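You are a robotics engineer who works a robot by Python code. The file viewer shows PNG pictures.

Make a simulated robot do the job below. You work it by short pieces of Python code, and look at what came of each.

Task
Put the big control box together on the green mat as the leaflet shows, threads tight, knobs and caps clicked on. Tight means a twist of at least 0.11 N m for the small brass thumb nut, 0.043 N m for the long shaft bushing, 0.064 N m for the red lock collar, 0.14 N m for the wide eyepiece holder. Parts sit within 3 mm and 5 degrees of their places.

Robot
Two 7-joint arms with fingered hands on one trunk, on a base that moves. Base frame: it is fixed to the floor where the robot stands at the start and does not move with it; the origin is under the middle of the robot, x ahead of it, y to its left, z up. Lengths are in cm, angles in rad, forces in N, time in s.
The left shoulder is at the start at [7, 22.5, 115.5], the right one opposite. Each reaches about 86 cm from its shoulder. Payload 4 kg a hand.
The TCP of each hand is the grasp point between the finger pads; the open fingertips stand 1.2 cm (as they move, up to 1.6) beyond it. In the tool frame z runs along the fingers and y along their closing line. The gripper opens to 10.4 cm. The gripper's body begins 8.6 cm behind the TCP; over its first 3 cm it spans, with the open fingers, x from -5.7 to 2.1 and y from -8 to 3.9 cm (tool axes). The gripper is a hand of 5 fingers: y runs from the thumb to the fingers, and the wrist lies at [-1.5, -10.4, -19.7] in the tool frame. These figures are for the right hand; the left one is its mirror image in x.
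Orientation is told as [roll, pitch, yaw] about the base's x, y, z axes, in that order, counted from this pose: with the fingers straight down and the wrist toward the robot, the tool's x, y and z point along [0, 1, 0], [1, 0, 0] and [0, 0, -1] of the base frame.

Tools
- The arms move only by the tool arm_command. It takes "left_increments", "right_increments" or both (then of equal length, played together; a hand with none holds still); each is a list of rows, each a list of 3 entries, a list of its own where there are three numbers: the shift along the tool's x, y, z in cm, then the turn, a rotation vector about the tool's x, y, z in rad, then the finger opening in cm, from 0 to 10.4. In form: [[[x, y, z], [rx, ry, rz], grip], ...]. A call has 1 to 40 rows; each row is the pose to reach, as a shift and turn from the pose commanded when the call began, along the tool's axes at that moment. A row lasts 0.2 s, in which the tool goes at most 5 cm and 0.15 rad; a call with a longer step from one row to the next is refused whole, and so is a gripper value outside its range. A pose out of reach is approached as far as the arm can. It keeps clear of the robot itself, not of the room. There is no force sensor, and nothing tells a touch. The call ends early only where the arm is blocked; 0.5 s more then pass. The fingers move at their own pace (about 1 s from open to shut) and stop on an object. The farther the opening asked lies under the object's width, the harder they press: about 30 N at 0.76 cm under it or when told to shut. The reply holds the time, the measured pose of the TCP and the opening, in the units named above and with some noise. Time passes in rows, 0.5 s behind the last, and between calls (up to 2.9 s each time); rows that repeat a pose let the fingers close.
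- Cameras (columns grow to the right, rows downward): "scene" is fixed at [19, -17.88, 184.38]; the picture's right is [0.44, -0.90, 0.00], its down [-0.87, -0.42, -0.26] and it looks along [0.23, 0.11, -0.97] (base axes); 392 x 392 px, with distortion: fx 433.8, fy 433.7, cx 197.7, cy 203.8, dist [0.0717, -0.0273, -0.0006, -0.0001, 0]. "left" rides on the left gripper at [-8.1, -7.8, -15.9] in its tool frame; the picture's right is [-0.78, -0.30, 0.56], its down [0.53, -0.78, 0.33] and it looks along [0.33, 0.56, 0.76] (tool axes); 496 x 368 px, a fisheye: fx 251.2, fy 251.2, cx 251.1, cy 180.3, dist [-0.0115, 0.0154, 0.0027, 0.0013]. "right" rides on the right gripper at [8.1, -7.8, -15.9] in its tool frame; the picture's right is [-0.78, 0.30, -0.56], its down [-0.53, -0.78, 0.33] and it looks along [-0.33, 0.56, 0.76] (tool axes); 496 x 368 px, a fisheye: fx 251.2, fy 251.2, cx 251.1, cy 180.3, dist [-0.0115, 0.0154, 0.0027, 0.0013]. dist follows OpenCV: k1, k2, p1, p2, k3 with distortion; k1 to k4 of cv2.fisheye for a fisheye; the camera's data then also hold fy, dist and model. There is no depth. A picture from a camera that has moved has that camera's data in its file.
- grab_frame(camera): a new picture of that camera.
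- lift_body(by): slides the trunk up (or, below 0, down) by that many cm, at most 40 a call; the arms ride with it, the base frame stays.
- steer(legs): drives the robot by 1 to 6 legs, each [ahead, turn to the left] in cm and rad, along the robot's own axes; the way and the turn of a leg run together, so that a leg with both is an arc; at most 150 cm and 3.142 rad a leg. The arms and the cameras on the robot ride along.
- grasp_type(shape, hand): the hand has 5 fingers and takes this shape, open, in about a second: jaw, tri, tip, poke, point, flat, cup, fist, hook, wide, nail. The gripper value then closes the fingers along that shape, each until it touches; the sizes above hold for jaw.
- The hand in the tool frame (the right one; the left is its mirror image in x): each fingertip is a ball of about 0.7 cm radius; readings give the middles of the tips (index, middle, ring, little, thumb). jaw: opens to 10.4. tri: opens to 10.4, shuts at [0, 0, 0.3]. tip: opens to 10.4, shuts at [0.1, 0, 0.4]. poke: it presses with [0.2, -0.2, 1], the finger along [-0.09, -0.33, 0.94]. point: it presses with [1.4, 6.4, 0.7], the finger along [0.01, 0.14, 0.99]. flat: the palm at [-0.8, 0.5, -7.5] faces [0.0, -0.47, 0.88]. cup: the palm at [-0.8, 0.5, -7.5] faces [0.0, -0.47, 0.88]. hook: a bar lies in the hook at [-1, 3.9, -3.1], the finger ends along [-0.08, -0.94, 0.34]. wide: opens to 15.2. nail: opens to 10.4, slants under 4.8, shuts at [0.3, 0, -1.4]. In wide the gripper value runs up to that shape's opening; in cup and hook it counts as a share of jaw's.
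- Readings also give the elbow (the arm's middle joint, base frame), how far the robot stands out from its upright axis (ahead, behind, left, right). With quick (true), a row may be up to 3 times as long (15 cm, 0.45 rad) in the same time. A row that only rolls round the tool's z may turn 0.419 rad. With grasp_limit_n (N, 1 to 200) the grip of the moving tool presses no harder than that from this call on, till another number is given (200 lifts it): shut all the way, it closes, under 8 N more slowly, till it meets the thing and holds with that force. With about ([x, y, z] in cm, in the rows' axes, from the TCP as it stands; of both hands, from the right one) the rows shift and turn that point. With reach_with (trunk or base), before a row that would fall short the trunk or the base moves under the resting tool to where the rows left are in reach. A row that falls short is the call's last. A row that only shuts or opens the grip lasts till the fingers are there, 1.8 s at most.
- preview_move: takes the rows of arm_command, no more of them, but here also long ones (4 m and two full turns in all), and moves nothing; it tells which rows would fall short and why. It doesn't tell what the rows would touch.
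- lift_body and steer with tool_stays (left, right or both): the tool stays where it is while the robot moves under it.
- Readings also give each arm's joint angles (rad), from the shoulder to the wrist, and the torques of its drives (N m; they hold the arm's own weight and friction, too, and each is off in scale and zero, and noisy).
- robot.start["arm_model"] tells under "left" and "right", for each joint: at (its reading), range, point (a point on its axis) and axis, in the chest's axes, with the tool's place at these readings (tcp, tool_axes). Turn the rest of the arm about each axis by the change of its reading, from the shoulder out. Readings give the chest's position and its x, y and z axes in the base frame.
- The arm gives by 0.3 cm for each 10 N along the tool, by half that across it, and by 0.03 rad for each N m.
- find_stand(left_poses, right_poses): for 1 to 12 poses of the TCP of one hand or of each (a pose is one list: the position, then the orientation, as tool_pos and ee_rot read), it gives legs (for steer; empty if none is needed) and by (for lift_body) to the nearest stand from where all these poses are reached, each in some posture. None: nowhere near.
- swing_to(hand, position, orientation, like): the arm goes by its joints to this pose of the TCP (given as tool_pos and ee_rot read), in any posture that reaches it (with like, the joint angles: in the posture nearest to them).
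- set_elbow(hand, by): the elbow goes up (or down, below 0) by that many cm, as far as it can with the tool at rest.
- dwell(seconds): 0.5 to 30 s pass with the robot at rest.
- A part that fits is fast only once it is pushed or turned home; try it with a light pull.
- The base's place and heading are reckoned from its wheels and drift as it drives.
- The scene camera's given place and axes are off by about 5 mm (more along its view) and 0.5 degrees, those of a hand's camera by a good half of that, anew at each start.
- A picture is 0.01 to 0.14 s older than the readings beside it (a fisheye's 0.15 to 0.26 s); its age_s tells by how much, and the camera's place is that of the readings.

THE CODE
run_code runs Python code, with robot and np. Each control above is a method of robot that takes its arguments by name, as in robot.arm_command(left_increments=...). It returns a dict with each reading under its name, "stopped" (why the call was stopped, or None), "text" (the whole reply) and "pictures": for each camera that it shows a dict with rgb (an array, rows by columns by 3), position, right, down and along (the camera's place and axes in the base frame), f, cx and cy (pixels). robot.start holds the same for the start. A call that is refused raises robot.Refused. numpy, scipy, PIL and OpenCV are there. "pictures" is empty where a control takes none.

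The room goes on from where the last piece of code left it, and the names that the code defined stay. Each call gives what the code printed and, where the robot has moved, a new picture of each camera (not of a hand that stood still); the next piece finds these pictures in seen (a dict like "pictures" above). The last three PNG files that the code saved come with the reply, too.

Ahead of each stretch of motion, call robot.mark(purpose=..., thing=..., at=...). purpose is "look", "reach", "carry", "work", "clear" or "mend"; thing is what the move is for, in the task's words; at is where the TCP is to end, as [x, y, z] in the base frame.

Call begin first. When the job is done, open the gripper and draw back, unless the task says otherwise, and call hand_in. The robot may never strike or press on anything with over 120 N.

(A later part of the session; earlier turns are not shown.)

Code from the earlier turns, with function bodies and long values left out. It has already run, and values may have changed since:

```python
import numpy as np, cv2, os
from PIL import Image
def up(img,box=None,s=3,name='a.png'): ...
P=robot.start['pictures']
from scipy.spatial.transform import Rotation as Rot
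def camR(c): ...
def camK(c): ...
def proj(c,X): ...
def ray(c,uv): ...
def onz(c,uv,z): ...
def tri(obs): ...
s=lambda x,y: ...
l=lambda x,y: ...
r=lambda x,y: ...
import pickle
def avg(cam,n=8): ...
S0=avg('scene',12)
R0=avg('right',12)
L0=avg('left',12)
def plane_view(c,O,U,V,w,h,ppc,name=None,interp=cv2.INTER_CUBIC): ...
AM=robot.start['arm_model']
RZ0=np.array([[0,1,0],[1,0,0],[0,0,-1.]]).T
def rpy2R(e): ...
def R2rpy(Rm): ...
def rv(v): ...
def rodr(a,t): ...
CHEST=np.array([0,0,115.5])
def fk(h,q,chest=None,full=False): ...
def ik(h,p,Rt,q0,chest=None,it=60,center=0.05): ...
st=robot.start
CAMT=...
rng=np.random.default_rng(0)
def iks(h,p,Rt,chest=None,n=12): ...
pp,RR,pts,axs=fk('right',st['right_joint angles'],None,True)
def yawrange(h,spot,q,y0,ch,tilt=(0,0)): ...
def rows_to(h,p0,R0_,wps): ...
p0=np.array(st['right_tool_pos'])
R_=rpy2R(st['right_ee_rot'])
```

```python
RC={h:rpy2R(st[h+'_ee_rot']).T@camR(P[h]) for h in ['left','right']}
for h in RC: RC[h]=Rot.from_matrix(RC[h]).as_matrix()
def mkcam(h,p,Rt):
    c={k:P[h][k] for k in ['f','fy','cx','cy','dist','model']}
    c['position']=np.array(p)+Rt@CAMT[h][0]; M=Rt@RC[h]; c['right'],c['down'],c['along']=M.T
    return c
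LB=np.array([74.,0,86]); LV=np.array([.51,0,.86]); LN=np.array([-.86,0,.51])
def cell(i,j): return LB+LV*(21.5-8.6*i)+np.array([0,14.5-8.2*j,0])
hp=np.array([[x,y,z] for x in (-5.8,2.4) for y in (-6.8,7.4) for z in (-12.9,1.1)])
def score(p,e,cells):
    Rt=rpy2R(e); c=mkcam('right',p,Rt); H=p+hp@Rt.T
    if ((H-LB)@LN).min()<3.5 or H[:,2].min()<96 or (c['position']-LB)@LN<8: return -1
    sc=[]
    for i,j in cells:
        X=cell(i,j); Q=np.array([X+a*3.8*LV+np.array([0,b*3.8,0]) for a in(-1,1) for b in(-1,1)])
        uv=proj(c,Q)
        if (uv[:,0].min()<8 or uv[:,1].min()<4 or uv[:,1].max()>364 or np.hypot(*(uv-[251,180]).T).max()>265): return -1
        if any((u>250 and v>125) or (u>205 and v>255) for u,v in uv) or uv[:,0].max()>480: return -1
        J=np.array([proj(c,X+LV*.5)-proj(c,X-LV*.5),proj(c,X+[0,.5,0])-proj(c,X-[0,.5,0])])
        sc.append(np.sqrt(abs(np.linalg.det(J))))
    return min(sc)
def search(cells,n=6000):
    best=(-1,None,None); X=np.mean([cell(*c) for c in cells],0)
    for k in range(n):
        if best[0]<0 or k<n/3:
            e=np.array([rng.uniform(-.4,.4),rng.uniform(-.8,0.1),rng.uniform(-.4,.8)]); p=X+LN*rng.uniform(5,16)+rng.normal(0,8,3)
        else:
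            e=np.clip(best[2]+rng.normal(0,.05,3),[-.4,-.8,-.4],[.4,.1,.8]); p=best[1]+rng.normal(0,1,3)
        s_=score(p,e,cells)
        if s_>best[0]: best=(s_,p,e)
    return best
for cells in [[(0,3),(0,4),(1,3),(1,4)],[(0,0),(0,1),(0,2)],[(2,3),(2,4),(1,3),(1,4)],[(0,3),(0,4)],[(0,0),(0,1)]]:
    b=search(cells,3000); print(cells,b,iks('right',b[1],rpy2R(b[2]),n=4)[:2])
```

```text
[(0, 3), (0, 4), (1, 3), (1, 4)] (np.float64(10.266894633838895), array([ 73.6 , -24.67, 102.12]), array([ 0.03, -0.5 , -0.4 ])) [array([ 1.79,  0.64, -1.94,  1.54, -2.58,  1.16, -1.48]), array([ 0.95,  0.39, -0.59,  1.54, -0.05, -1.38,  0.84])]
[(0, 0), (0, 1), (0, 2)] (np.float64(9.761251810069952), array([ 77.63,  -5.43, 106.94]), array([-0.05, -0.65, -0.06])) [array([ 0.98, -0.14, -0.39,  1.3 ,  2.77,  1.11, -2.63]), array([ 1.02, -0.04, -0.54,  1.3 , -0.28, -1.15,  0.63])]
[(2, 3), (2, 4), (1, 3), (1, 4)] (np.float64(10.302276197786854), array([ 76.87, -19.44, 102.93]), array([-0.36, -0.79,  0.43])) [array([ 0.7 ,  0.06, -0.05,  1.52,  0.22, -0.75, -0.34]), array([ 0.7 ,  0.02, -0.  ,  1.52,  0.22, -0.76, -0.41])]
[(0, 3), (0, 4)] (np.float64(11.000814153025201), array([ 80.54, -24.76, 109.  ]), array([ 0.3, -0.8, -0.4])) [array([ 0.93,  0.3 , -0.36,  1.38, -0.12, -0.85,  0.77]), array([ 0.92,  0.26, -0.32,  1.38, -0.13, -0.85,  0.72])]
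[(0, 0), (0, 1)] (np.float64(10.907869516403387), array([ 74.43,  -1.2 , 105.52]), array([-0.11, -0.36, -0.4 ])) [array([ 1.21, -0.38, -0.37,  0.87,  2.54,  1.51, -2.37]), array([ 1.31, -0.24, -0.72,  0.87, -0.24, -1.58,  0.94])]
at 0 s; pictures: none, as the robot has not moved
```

```python
for uv in [(730,755),(1020,920),(970,1190)]: print('floor',onz(R0,r(*uv),0))
for uv in [(905,335),(580,1080)]: print('table',onz(R0,r(*uv),86))
for uv in [(805,1035),(1065,1135)]: print('side table z60/75',onz(S0,s(*uv),60),onz(S0,s(*uv),75))
CMD={h:[np.array(st[h+'_tool_pos']),rpy2R(st[h+'_ee_rot']),10.4] for h in ['left','right']}
LAST=dict(st)
def upd(o):
    global LAST,CHEST
    for k,v in o.items():
        if k!='pictures': LAST[k]=v
    CHEST=np.array(LAST['chest position'])
def meas(h): return np.array(LAST[h+'_tool_pos']),rpy2R(LAST[h+'_ee_rot'])
def show(h,tips=False):
    p,Rm=meas(h); e=Rot.from_matrix(Rm@CMD[h][1].T).as_rotvec()
    print(h,'t',LAST['time_s'],'pos',p,'rpy',LAST[h+'_ee_rot'],'gap',LAST[h+'_finger_gap'],'| err',p-CMD[h][0],np.round(e*1000).astype(int),'q',np.array(LAST[h+'_joint angles']),'chest',CHEST, ('STOP '+str(LAST['stopped'])) if LAST['stopped'] else '')
    if tips: print('   tips',LAST[h+'_fingertips'])
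def sync(h):
    p,Rm=meas(h); CMD[h][0]=p; CMD[h][1]=Rm
def asR(e): 
    e=np.array(e,float); return e if e.shape==(3,3) else rpy2R(e)
def path(h,wps,start=None):
    # wps: (pos, rot, grip[, cm per row[, rad per row]]) absolute; gives absolute rows
    p,Rm,g=CMD[h] if start is None else start; out=[]
    for w in wps:
        p1=p if w[0] is None else np.array(w[0],float); R1=Rm if w[1] is None else asR(w[1]); g1=g if w[2] is None else w[2]
        v=w[3] if len(w)>3 else 3.5; a=w[4] if len(w)>4 else 0.13
        d=Rot.from_matrix(R1@Rm.T).as_rotvec()
        n=max(1,int(np.ceil(max(np.linalg.norm(p1-p)/v,np.linalg.norm(d)/a)-1e-6)))
        for k in range(1,n+1): out.append((p+(p1-p)*k/n,rv(d*k/n)@Rm,g+(g1-g)*k/n))
        p,Rm,g=p1,R1,g1
    return out
def play(rows,**kw):
    # rows: {hand: absolute rows}
    n=max(len(v) for v in rows.values()); rows={h:v+[v[-1]]*(n-len(v)) for h,v in rows.items()}
    for i in range(0,n,40):
        args={h+'_increments':rows_to(h,CMD[h][0],CMD[h][1],v[i:i+40]) for h,v in rows.items()}
        o=robot.arm_command(**args,**kw); upd(o)
        for h,v in rows.items(): CMD[h]=list(v[i:i+40][-1])
        extra=[ln for ln in o['text'].split('\n') if 'short' in ln or 'stop' in ln.lower() or 'block' in ln]
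        if o['stopped'] or extra:
            print('!!',o['stopped'],extra); return o
    return o
def go(h,wps,**kw):
    o=play({h:path(h,wps)},**kw); show(h); return o
def prev(h,wps):
    rows=path(h,wps)
    if len(rows)>40: rows=[rows[int(round(i))] for i in np.linspace(0,len(rows)-1,40)]
    o=robot.preview_move(**{h+'_increments':rows_to(h,CMD[h][0],CMD[h][1],rows)}); t=o['text'].split('\n')[0]; print('preview',h,t); return 'every row' in t
def mark(p,t,at): robot.mark(purpose=p,thing=t,at=[float(x) for x in at])
V={}
def snap(name,cam,n=6):
    c=avg(cam,n); c['tool']={h:meas(h) for h in ['left','right']}; c['cmd']={h:list(CMD[h]) for h in CMD}; c['read']=dict(LAST); V[name]=c
    pickle.dump(c,open('/workdir/runs/start0/v_%s.pkl'%name,'wb')); return c
for n_,c in [('S0',S0),('R0',R0),('L0',L0)]:
    c['tool']={h:meas(h) for h in ['left','right']}; c['cmd']={h:list(CMD[h]) for h in CMD}; c['read']=dict(LAST); V[n_]=c
prev('left',[((47,32,110),(0,0,-.3),10.4)])
print(iks('right',(72,-23,103.5),rpy2R([0,-.5,-.3]),n=6))
```

```text
floor [100.15 -41.98   0.  ]
floor [101.98 -97.6    0.  ]
floor [  56.59 -104.67    0.  ]
table [ 96.51 -24.94  86.  ]
table [ 39.32 -30.19  86.  ]
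side table z60/75 [ 21.8  -37.68  60.  ] [ 21.46 -35.3   75.  ]
side table z60/75 [ 24.26 -61.33  60.  ] [ 23.63 -56.09  75.  ]
preview left every row is in reach
[array([ 1.73,  0.69, -1.79,  1.63,  0.53, -1.19,  1.54]), array([ 1.52,  0.7 , -1.48,  1.63,  0.43, -1.27,  1.37]), array([ 0.84,  0.2 , -0.32,  1.63, -0.17, -1.39,  0.52]), array([ 0.8 ,  0.04, -0.14,  1.63,  2.85,  1.35, -2.79]), array([ 1.06,  0.53, -0.8 ,  1.63,  0.13, -1.4 ,  0.94]), array([ 0.8 , -0.01, -0.1 ,  1.63, -0.32, -1.33,  0.3 ])]
at 0 s; pictures: scene
```

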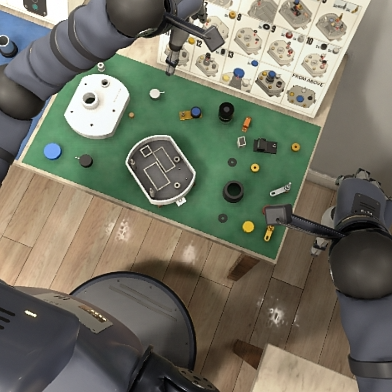

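```python
mark('clear','leaflet',(47,36,108))
go('left',[((47,36,108),(0,0,-.3),10.4)])
def swing(h,p,e,like):
    o=robot.swing_to(hand=h,position=[float(x) for x in p],orientation=[float(x) for x in e],like=[float(x) for x in like]); upd(o)
    CMD[h][0]=np.array(p,float); CMD[h][1]=rpy2R(e); show(h); return o
mark('look','leaflet',(72,-23,104))
o=swing('right',(72,-23,104),(0,-.5,-.3),[1.52,0.7,-1.48,1.63,0.43,-1.27,1.37]); print(o['text'])
c=snap('R1','right'); snap('L1','left'); snap('S1','scene')
up(c['rgb'],(0,0,330,368),3.5,'r.png'); up(V['L1']['rgb'],(160,0,496,368),3,'l.png'); up(V['S1']['rgb'],(0,0,392,280),4,'s.png')
```

```text
left t 2.7 pos [ 46.88  36.03 108.06] rpy [0.003, 0.0, -0.298] gap 10.37 | err [-0.12  0.03  0.06] [ 3 -1  2] q [ 1.13  1.42 -0.68  2.03  1.53 -1.39  0.29] chest [ -0.03  -0.03 115.74] 
right t 6.3 pos [ 71.93 -22.95 103.98] rpy [0.003, -0.499, -0.304] gap 10.37 | err [-0.07  0.05 -0.02] [ 3  0 -3] q [ 1.48  0.7  -1.41  1.62  0.41 -1.3   1.32] chest [  0.07  -0.03 115.33] 
time_s: 6.3
left_tool_pos: [46.87, 35.88, 107.95]
left_ee_rot: [0.003, 0.004, -0.296]
left_finger_gap: 10.37
left_shape: jaw
left_fingertips: [[-0.67, 5.92, 0.26], [1.12, 5.96, 0.35], [2.81, 6.02, -0.03], [4.26, 5.72, -1.89], [-0.01, -5.82, 0.28]]
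left_joint angles: [1.14, 1.41, -0.677, 2.025, 1.529, -1.405, 0.291]
left_joint torques: [7.64, 3.25, 5.69, -1.15, -0.32, 0.63, 0.08]
left_elbow: [13.6, 54.93, 114.1]
right_tool_pos: [71.93, -22.95, 103.98]
right_ee_rot: [0.003, -0.499, -0.304]
right_finger_gap: 10.37
right_shape: jaw
right_fingertips: [[0.56, 5.79, 0.31], [-1.07, 5.91, 0.4], [-2.79, 5.89, 0.01], [-4.25, 5.71, -1.86], [0.04, -5.98, 0.22]]
right_joint angles: [1.477, 0.698, -1.408, 1.625, 0.412, -1.3, 1.325]
right_joint torques: [18.7, 0.92, 8.09, 1.5, -0.93, 0.43, -0.03]
right_elbow: [33.42, -42.26, 113.2]
trunk travel left (down, up): [-65.0, 29.0]
robot x, y, heading: [-0.11, -0.06, 0.002]
stands out: [78.4, 27.0, 62.0, 49.4]
chest position: [0.07, -0.03, 115.33]
chest axes: [[1.0, 0.0, -0.0001], [0.0, 1.0, 0.0001], [0.0001, -0.0001, 1.0]]
at 6 s; pictures: scene, right, left, r.png, l.png, s.png
```

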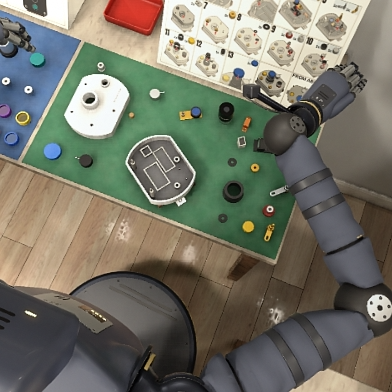

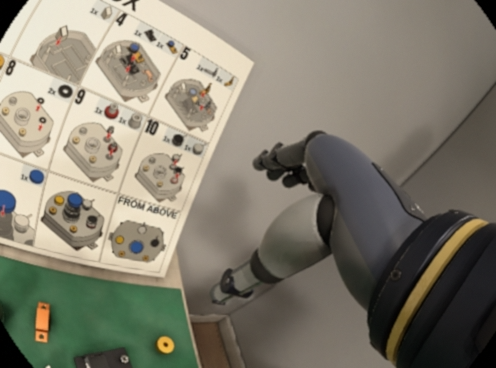

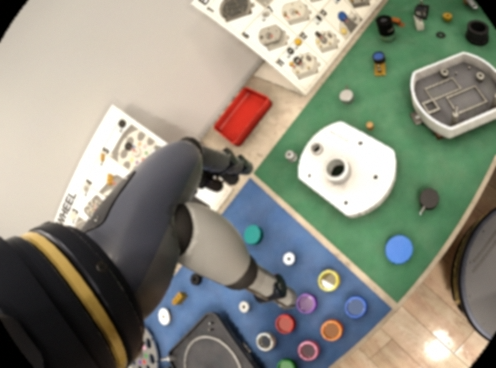

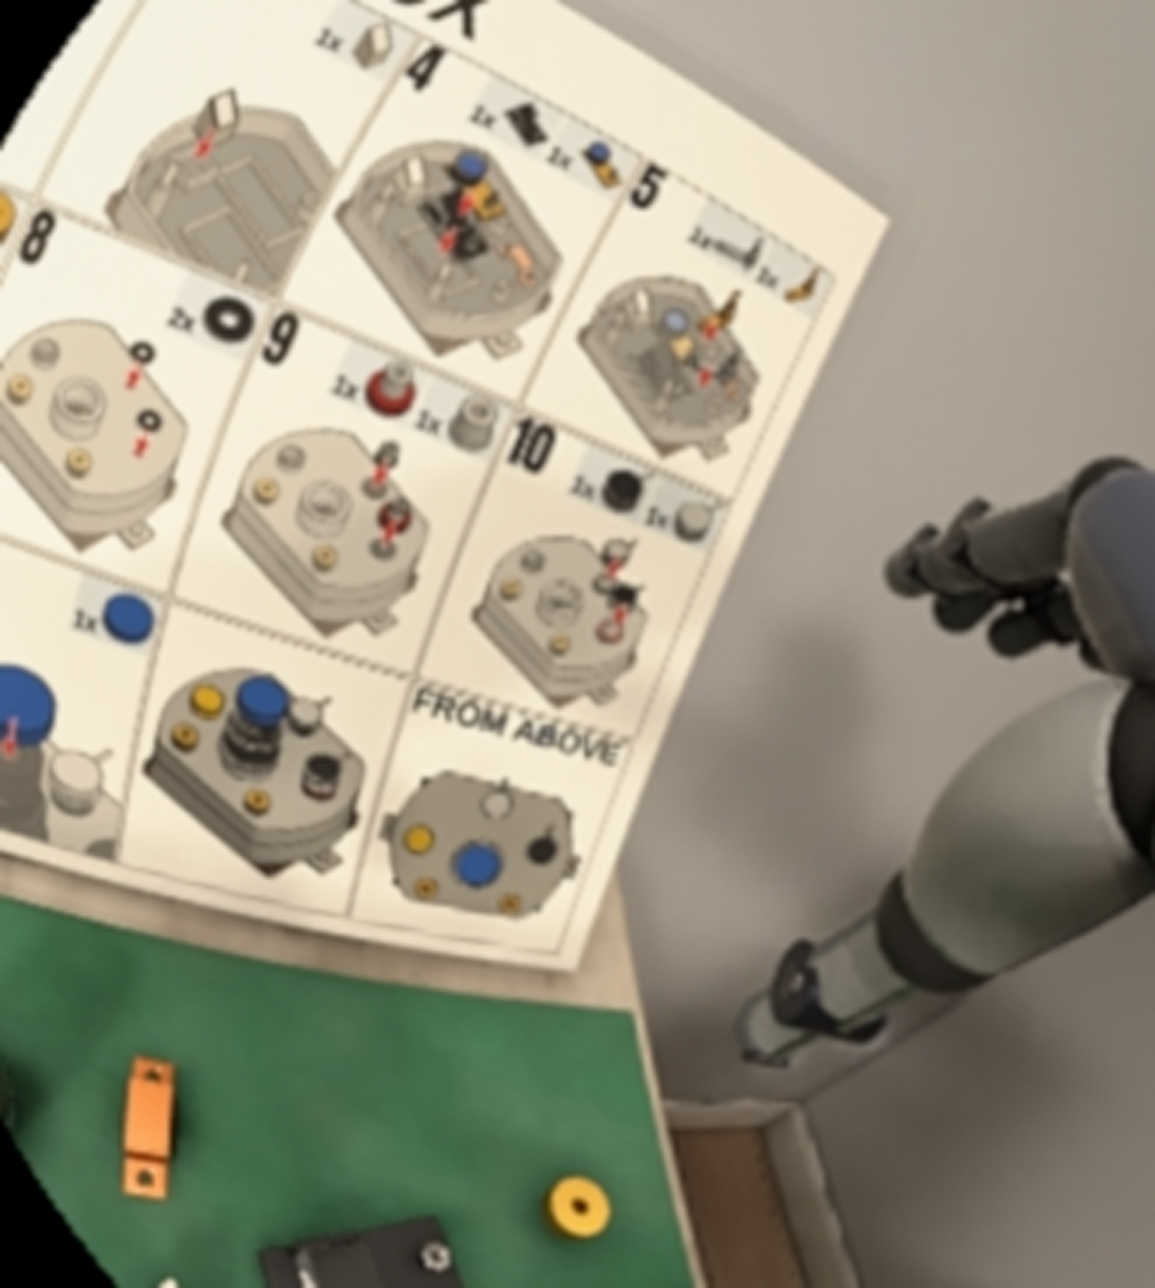

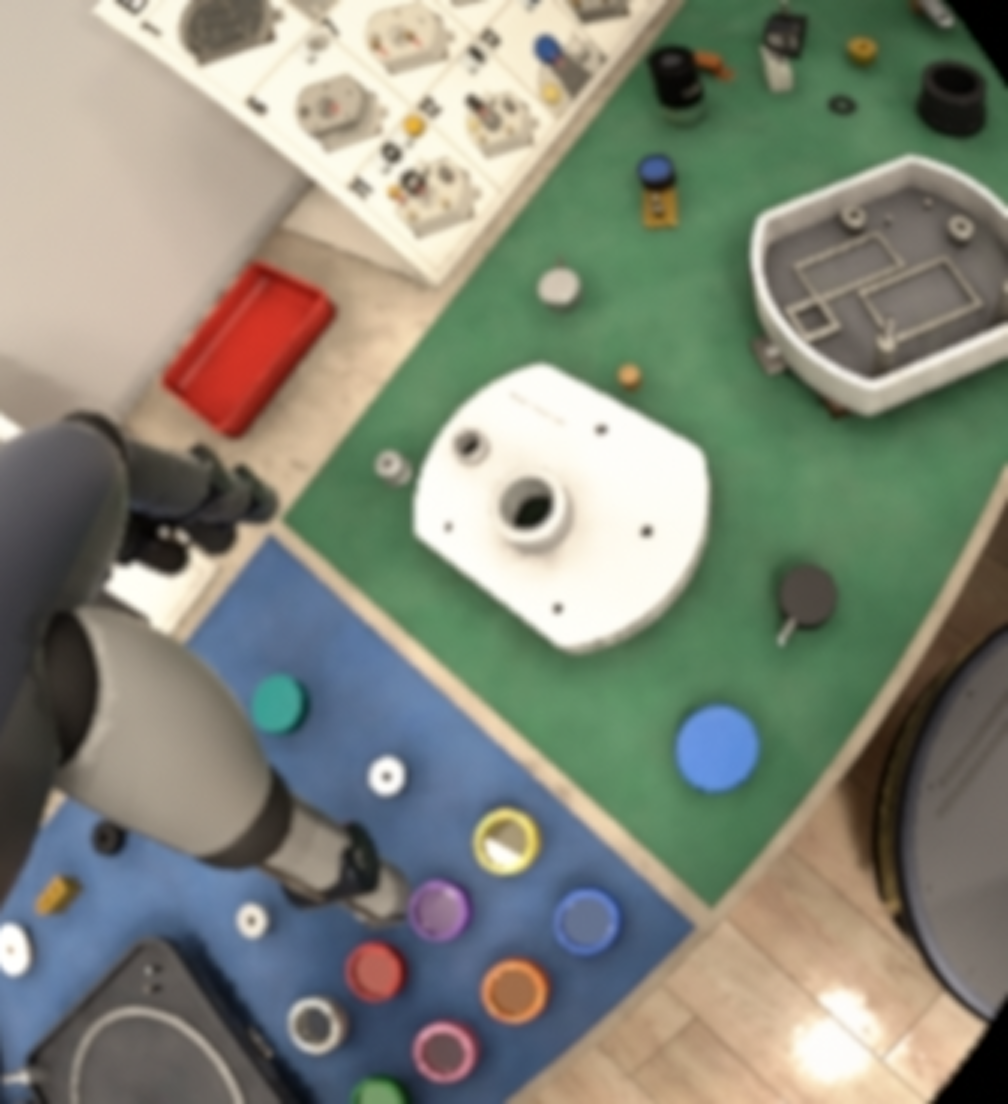

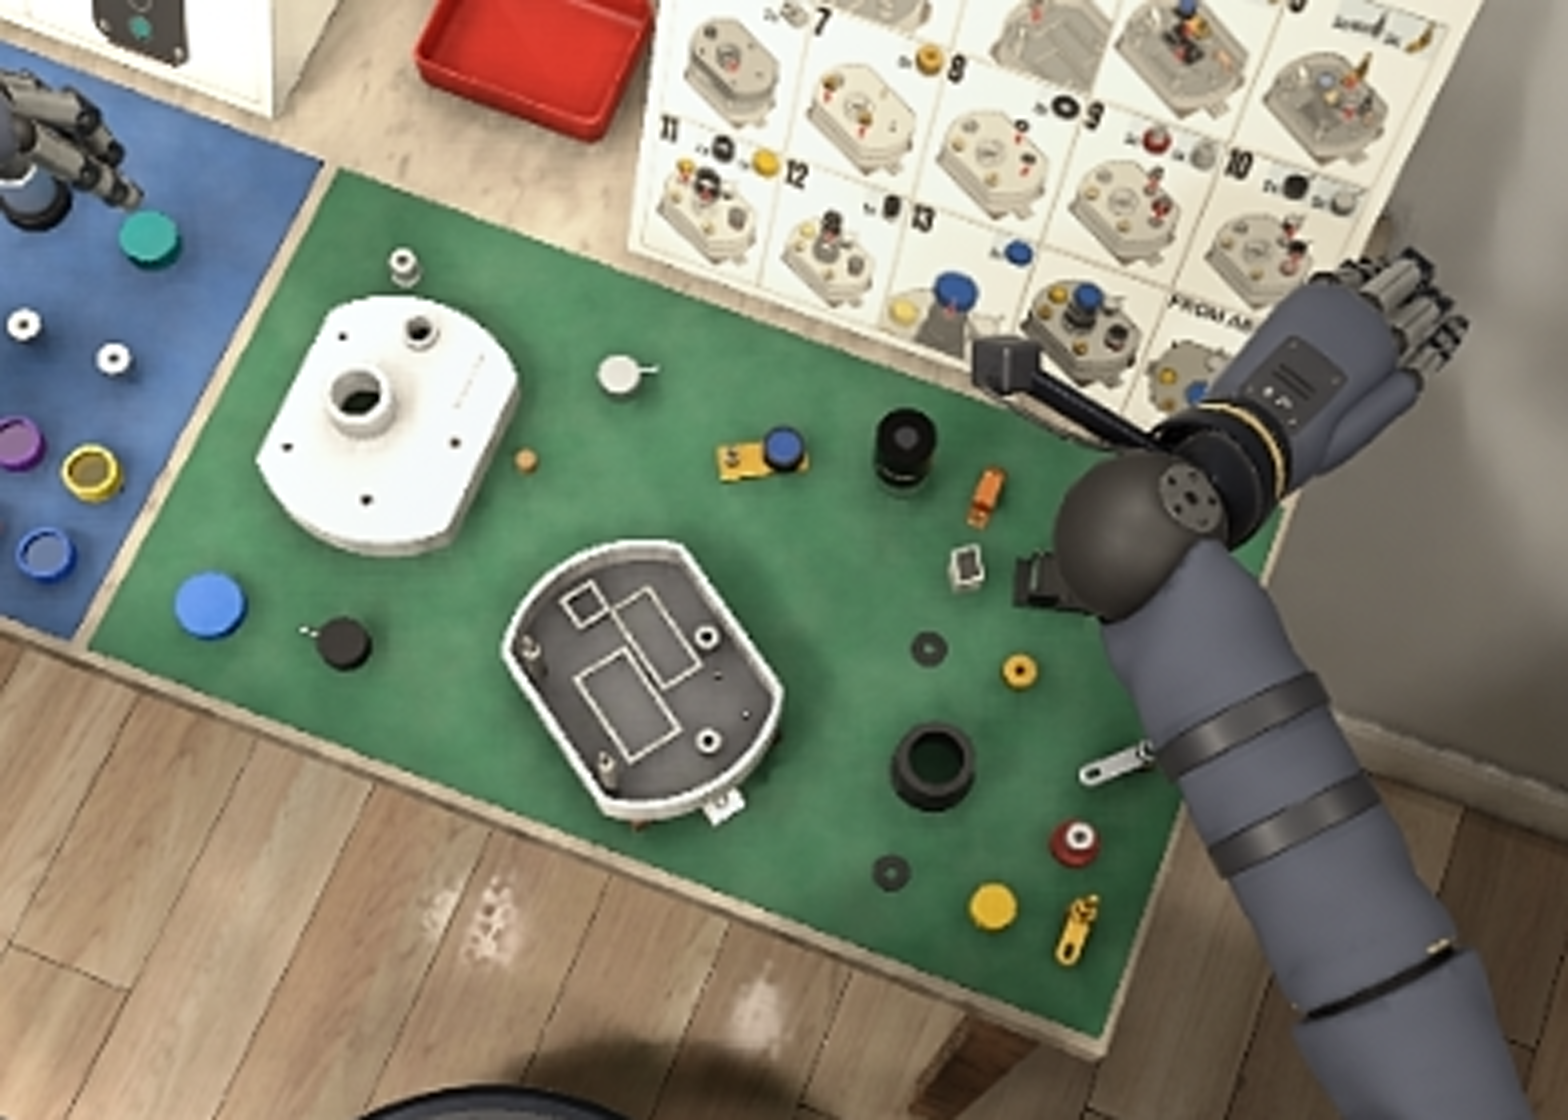

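```python
def sharp(img,sig=1.0,k=0.02):
    # Wiener deconvolution with a gaussian psf
    img=np.pad(img.astype(np.float32),((16,16),(16,16),(0,0)),mode='reflect'); h,w=img.shape[:2]
    fy=np.fft.fftfreq(h)[:,None]; fx=np.fft.fftfreq(w)[None,:]
    H=np.exp(-2*np.pi**2*sig**2*(fx**2+fy**2)); W=H/(H*H+k)*(1+k)
    out=np.real(np.fft.ifft2(np.fft.fft2(img,axes=(0,1))*W[...,None],axes=(0,1)))
    return out[16:-16,16:-16].astype(np.float32)
def sh(c,sig=0.8,k=0.01):
    d=dict(c); d['rgbf']=sharp(c['rgbf'],sig,k); d['rgb']=np.clip(d['rgbf'],0,255).astype(np.uint8); return d
c=sh(snap('R1','right',24))
U=np.array([0.03,-1,0]); 
plane_view(c,LB+LV*27+np.array([0,3,0]),U,-LV,26,10.5,60,'a.png',cv2.INTER_LANCZOS4)
plane_view(c,LB+LV*18.5+np.array([0,3,0]),U,-LV,26,18,55,'b.png',cv2.INTER_LANCZOS4);
```

```text
at 6 s; pictures: a.png, b.png
```

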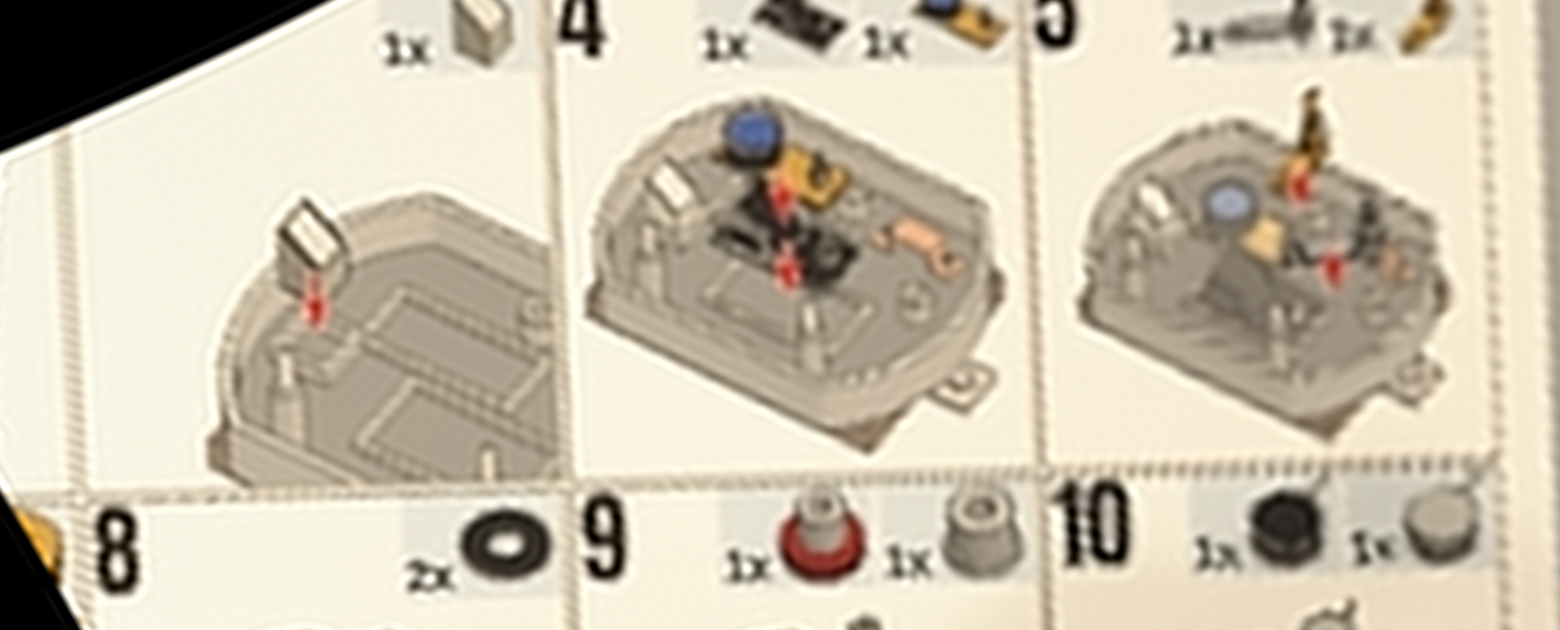

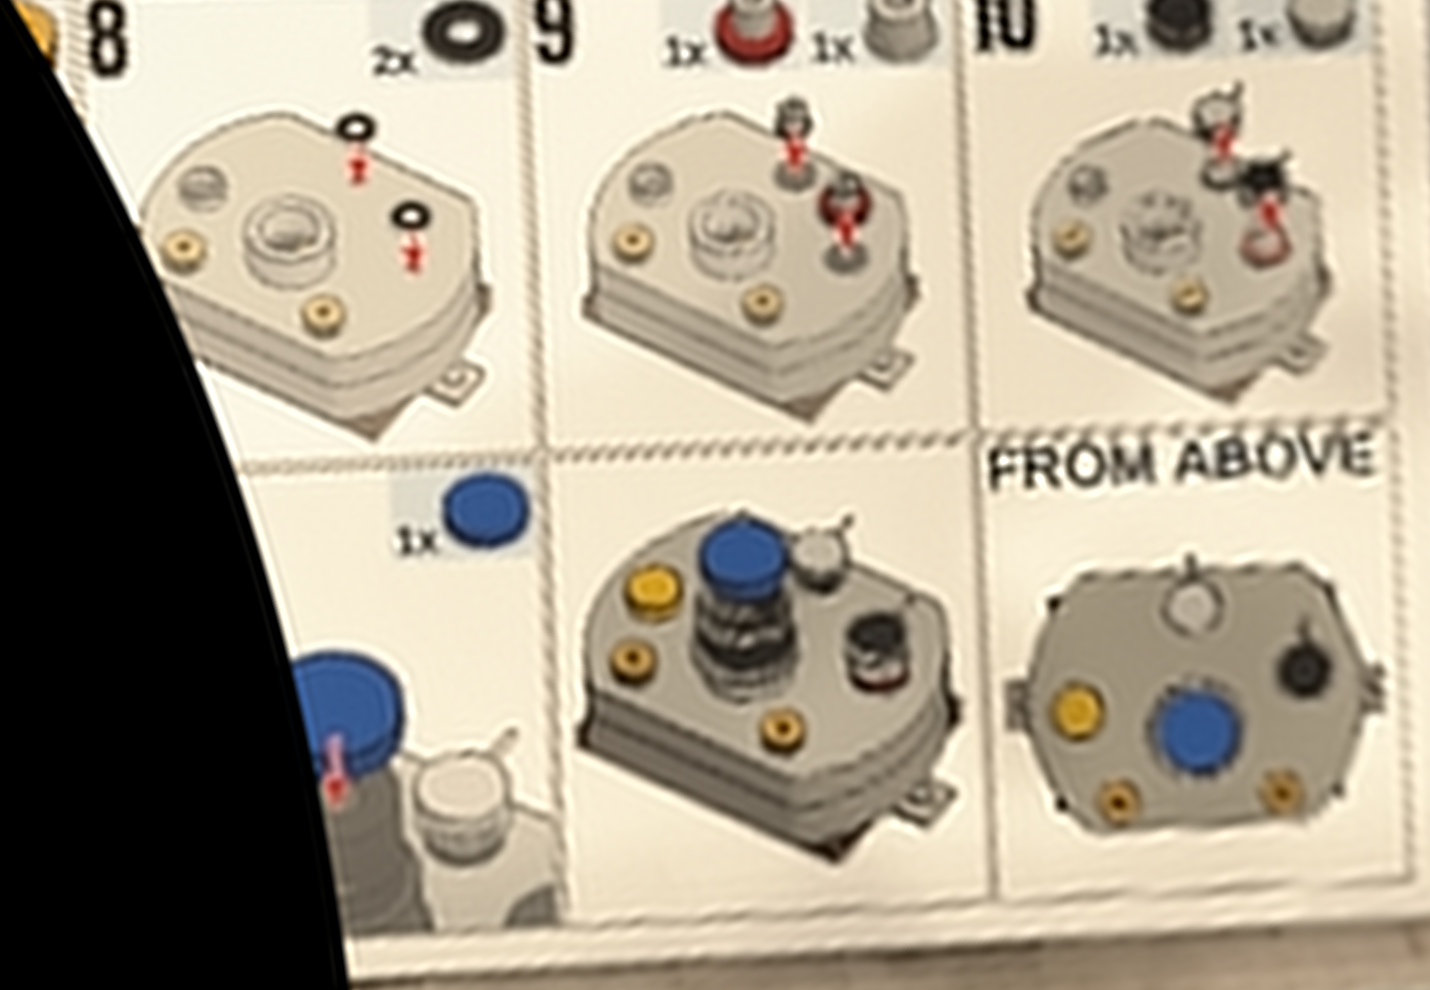

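```python
np.set_printoptions(precision=3,suppress=True,linewidth=160)
for n in ['R0','R1','L0','L1']:
    c=V[n]; h=c['cam']; p,Rt=c['tool'][h]
    print(n,c['position'],Rt.T@(c['position']-p),Rot.from_matrix(Rt.T@camR(c)@RC[h].T).as_rotvec()*1000,'cmd',c['cmd'][h][1].T@(c['position']-c['cmd'][h][0]),Rot.from_matrix(c['cmd'][h][1].T@camR(c)@RC[h].T).as_rotvec()*1000)
for k in ['left','right']:
    c=seen[k] if k in seen else None
    if c is not None: print(k,c['position'],c['along'])
print(V['R1']['along'],V['L1']['along'])
def topview(c,x0,x1,y0,y1,z,ppc,name=None,grid=True,step=1):
    # picture: up = +x, left = +y
    im=plane_view(c,[x1,y1,z],[0,-1,0],[-1,0,0],y1-y0,x1-x0,ppc,None,cv2.INTER_LANCZOS4).copy()
    if grid:
        for x in np.arange(np.ceil(x0/step)*step,x1,step):
            v=int(round((x1-x)*ppc)); cv2.line(im,(0,v),(10,v),(255,255,0),1); cv2.putText(im,'%g'%x,(12,v+4),0,0.4,(255,255,0),1)
        for y in np.arange(np.ceil(y0/step)*step,y1,step):
            u=int(round((y1-y)*ppc)); cv2.line(im,(u,0),(u,10),(255,255,0),1); cv2.putText(im,'%g'%y,(u-8,22),0,0.4,(255,255,0),1)
    if name: Image.fromarray(im).save(name)
    return im
S1=sh(snap('S1','scene',24),0.6,0.03)
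topview(S1,34,76,-32,40,86,22,'a.png',step=2);
```

```text
R0 [ 34.73 -22.42 136.31] [  7.962  -7.622 -15.849] [0. 0. 0.] cmd [  7.962  -7.622 -15.849] [0. 0. 0.]
R1 [ 60.78 -11.07 114.17] [  8.045  -7.588 -15.716] [ 3.343  2.616 -1.507] cmd [  8.081  -7.625 -15.754] [4.333 3.706 2.005]
L0 [ 53.19  -4.62 134.01] [ -8.332  -7.796 -15.996] [0. 0. 0.] cmd [ -8.332  -7.796 -15.996] [0. 0. 0.]
L1 [ 37.12  30.28 124.  ] [ -8.152  -7.757 -16.044] [-1.46  -0.549  2.228] cmd [ -8.384  -7.748 -16.   ] [ 2.548  2.441 -1.765]
left [ 37.12  30.28 124.  ] [ 0.627  0.16  -0.763]
right [ 60.78 -11.07 114.17] [ 0.714 -0.571 -0.405]
[ 0.714 -0.571 -0.405] [ 0.627  0.16  -0.763]
at 6 s; pictures: a.png
```

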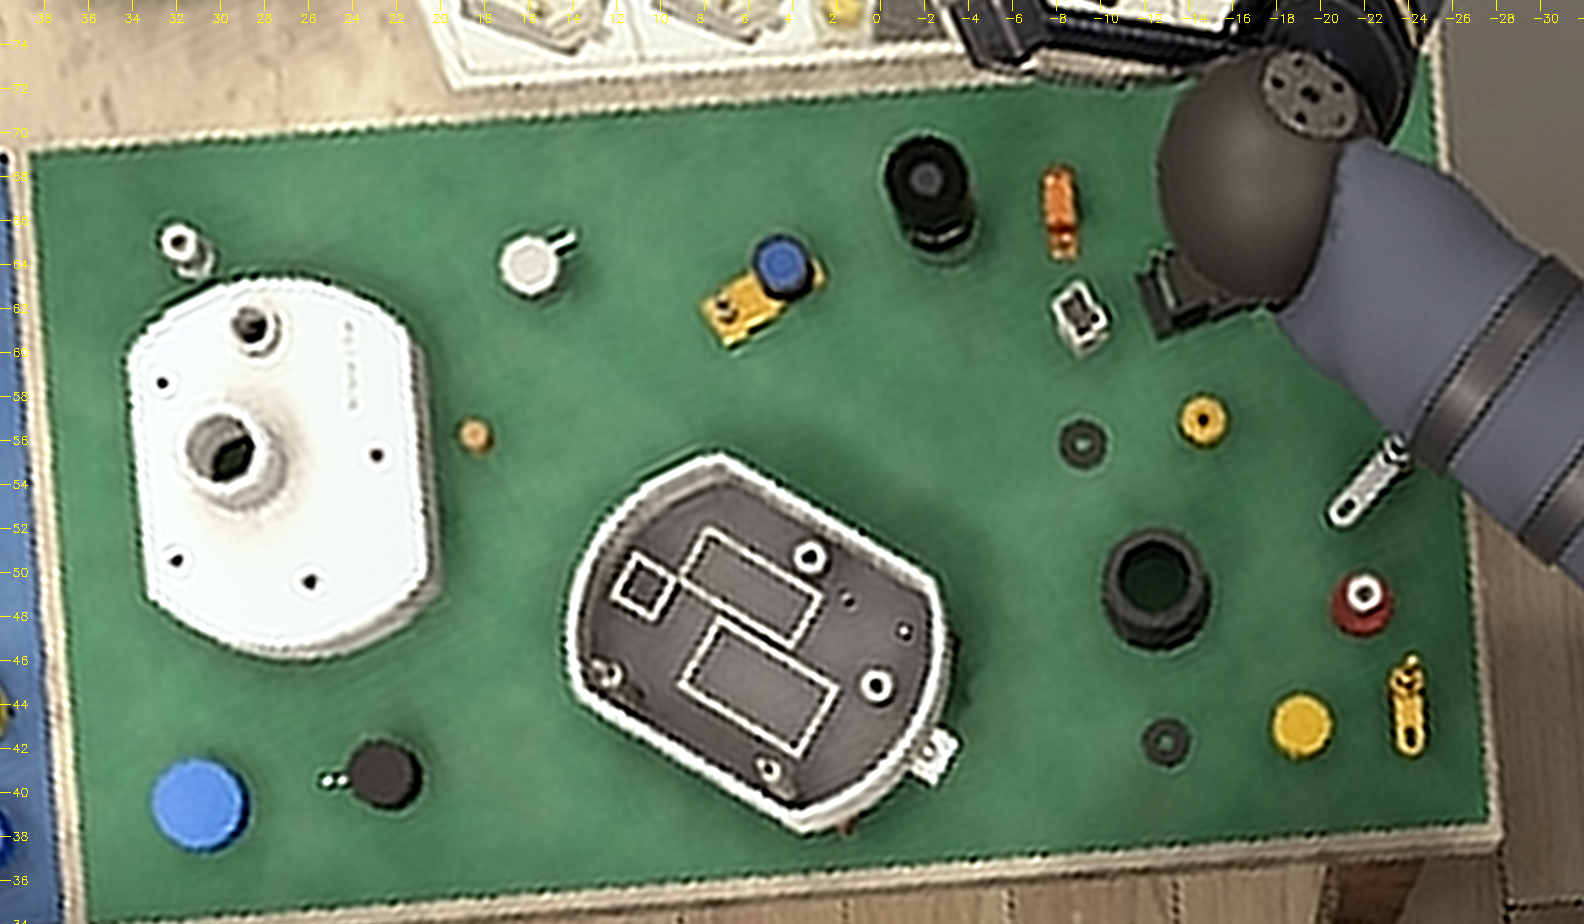

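```python
def crop(c,uv,half=24,s=10,pts=None,lines=None,label=None,gam=1.0):
    hx,hy=(half,half) if np.isscalar(half) else half
    u0=uv[0]-hx; v0=uv[1]-hy
    uu,vv=np.meshgrid(u0+np.arange(int(2*hx*s))/s,v0+np.arange(int(2*hy*s))/s)
    im=cv2.remap(c['rgbf'],uu.astype(np.float32),vv.astype(np.float32),cv2.INTER_LANCZOS4)
    im=(np.clip(im/255,0,1)**gam*255).astype(np.uint8)
    stp=10 if hx>=20 else 5
    for u in range(int(np.ceil(u0/stp))*stp,int(u0+2*hx),stp):
        x=int(round((u-u0)*s)); cv2.line(im,(x,0),(x,8),(255,255,0),1); cv2.putText(im,str(u),(x-10,20),0,.38,(255,255,0),1)
    for v in range(int(np.ceil(v0/stp))*stp,int(v0+2*hy),stp):
        y=int(round((v-v0)*s)); cv2.line(im,(0,y),(8,y),(255,255,0),1); cv2.putText(im,str(v),(10,y+4),0,.38,(255,255,0),1)
    cols=[(255,0,255),(0,255,255),(255,60,60),(255,255,0),(80,160,255),(0,255,0)]
    for i,ln in enumerate(lines or []):
        col=cols[0]
        if isinstance(ln,tuple): ln,k=ln; col=cols[k]
        q=(proj(c,np.array(ln))-[u0,v0])*s
        if np.abs(q).max()<1e4: cv2.polylines(im,[np.round(q*16).astype(np.int32)],False,col,1,cv2.LINE_AA,4)
    for p in (pts if pts is not None else []):
        q=((proj(c,p) if len(p)==3 else np.array(p))-[u0,v0])*s
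        cv2.drawMarker(im,(int(round(q[0])),int(round(q[1]))),(0,255,255),cv2.MARKER_CROSS,9,1)
    if label: cv2.putText(im,label,(30,im.shape[0]-8),0,.55,(255,255,255),1)
    return im
def tile(ims,name,cols=3):
    h=max(i.shape[0] for i in ims); w=max(i.shape[1] for i in ims); cols=min(cols,len(ims)); rows=-(-len(ims)//cols)
    T=np.zeros((rows*(h+4),cols*(w+4),3),np.uint8)
    for k,i in enumerate(ims): T[k//cols*(h+4):k//cols*(h+4)+i.shape[0],k%cols*(w+4):k%cols*(w+4)+i.shape[1]]=i
    Image.fromarray(T).save(name)
SIG={'scene':(0.55,0.04),'right':(0.8,0.02),'left':(1.15,0.015)}
def G(n): return sh(V[n],*SIG[V[n]['cam']])
snap('L1','left',24)
tile([crop(G('R1'),(42,322),28,9,label='R1'),crop(G('R0'),(130,113),18,14,label='R0'),crop(G('S1'),(246,124),18,14,label='S1'),crop(G('L1'),(400,22),22,11,label='L1'),crop(G('L0'),(392,192),22,11,label='L0')],'a.png')
tile([crop(G('R0'),(35,146),50,7.5,label='R0'),crop(G('S1'),(161,171),45,8.3,label='S1'),crop(G('L1'),(450,97),50,7.5,label='L1'),crop(G('L0'),(380,322),55,6.8,label='L0')],'b.png',2)
```

```text
at 6 s; pictures: a.png, b.png
```

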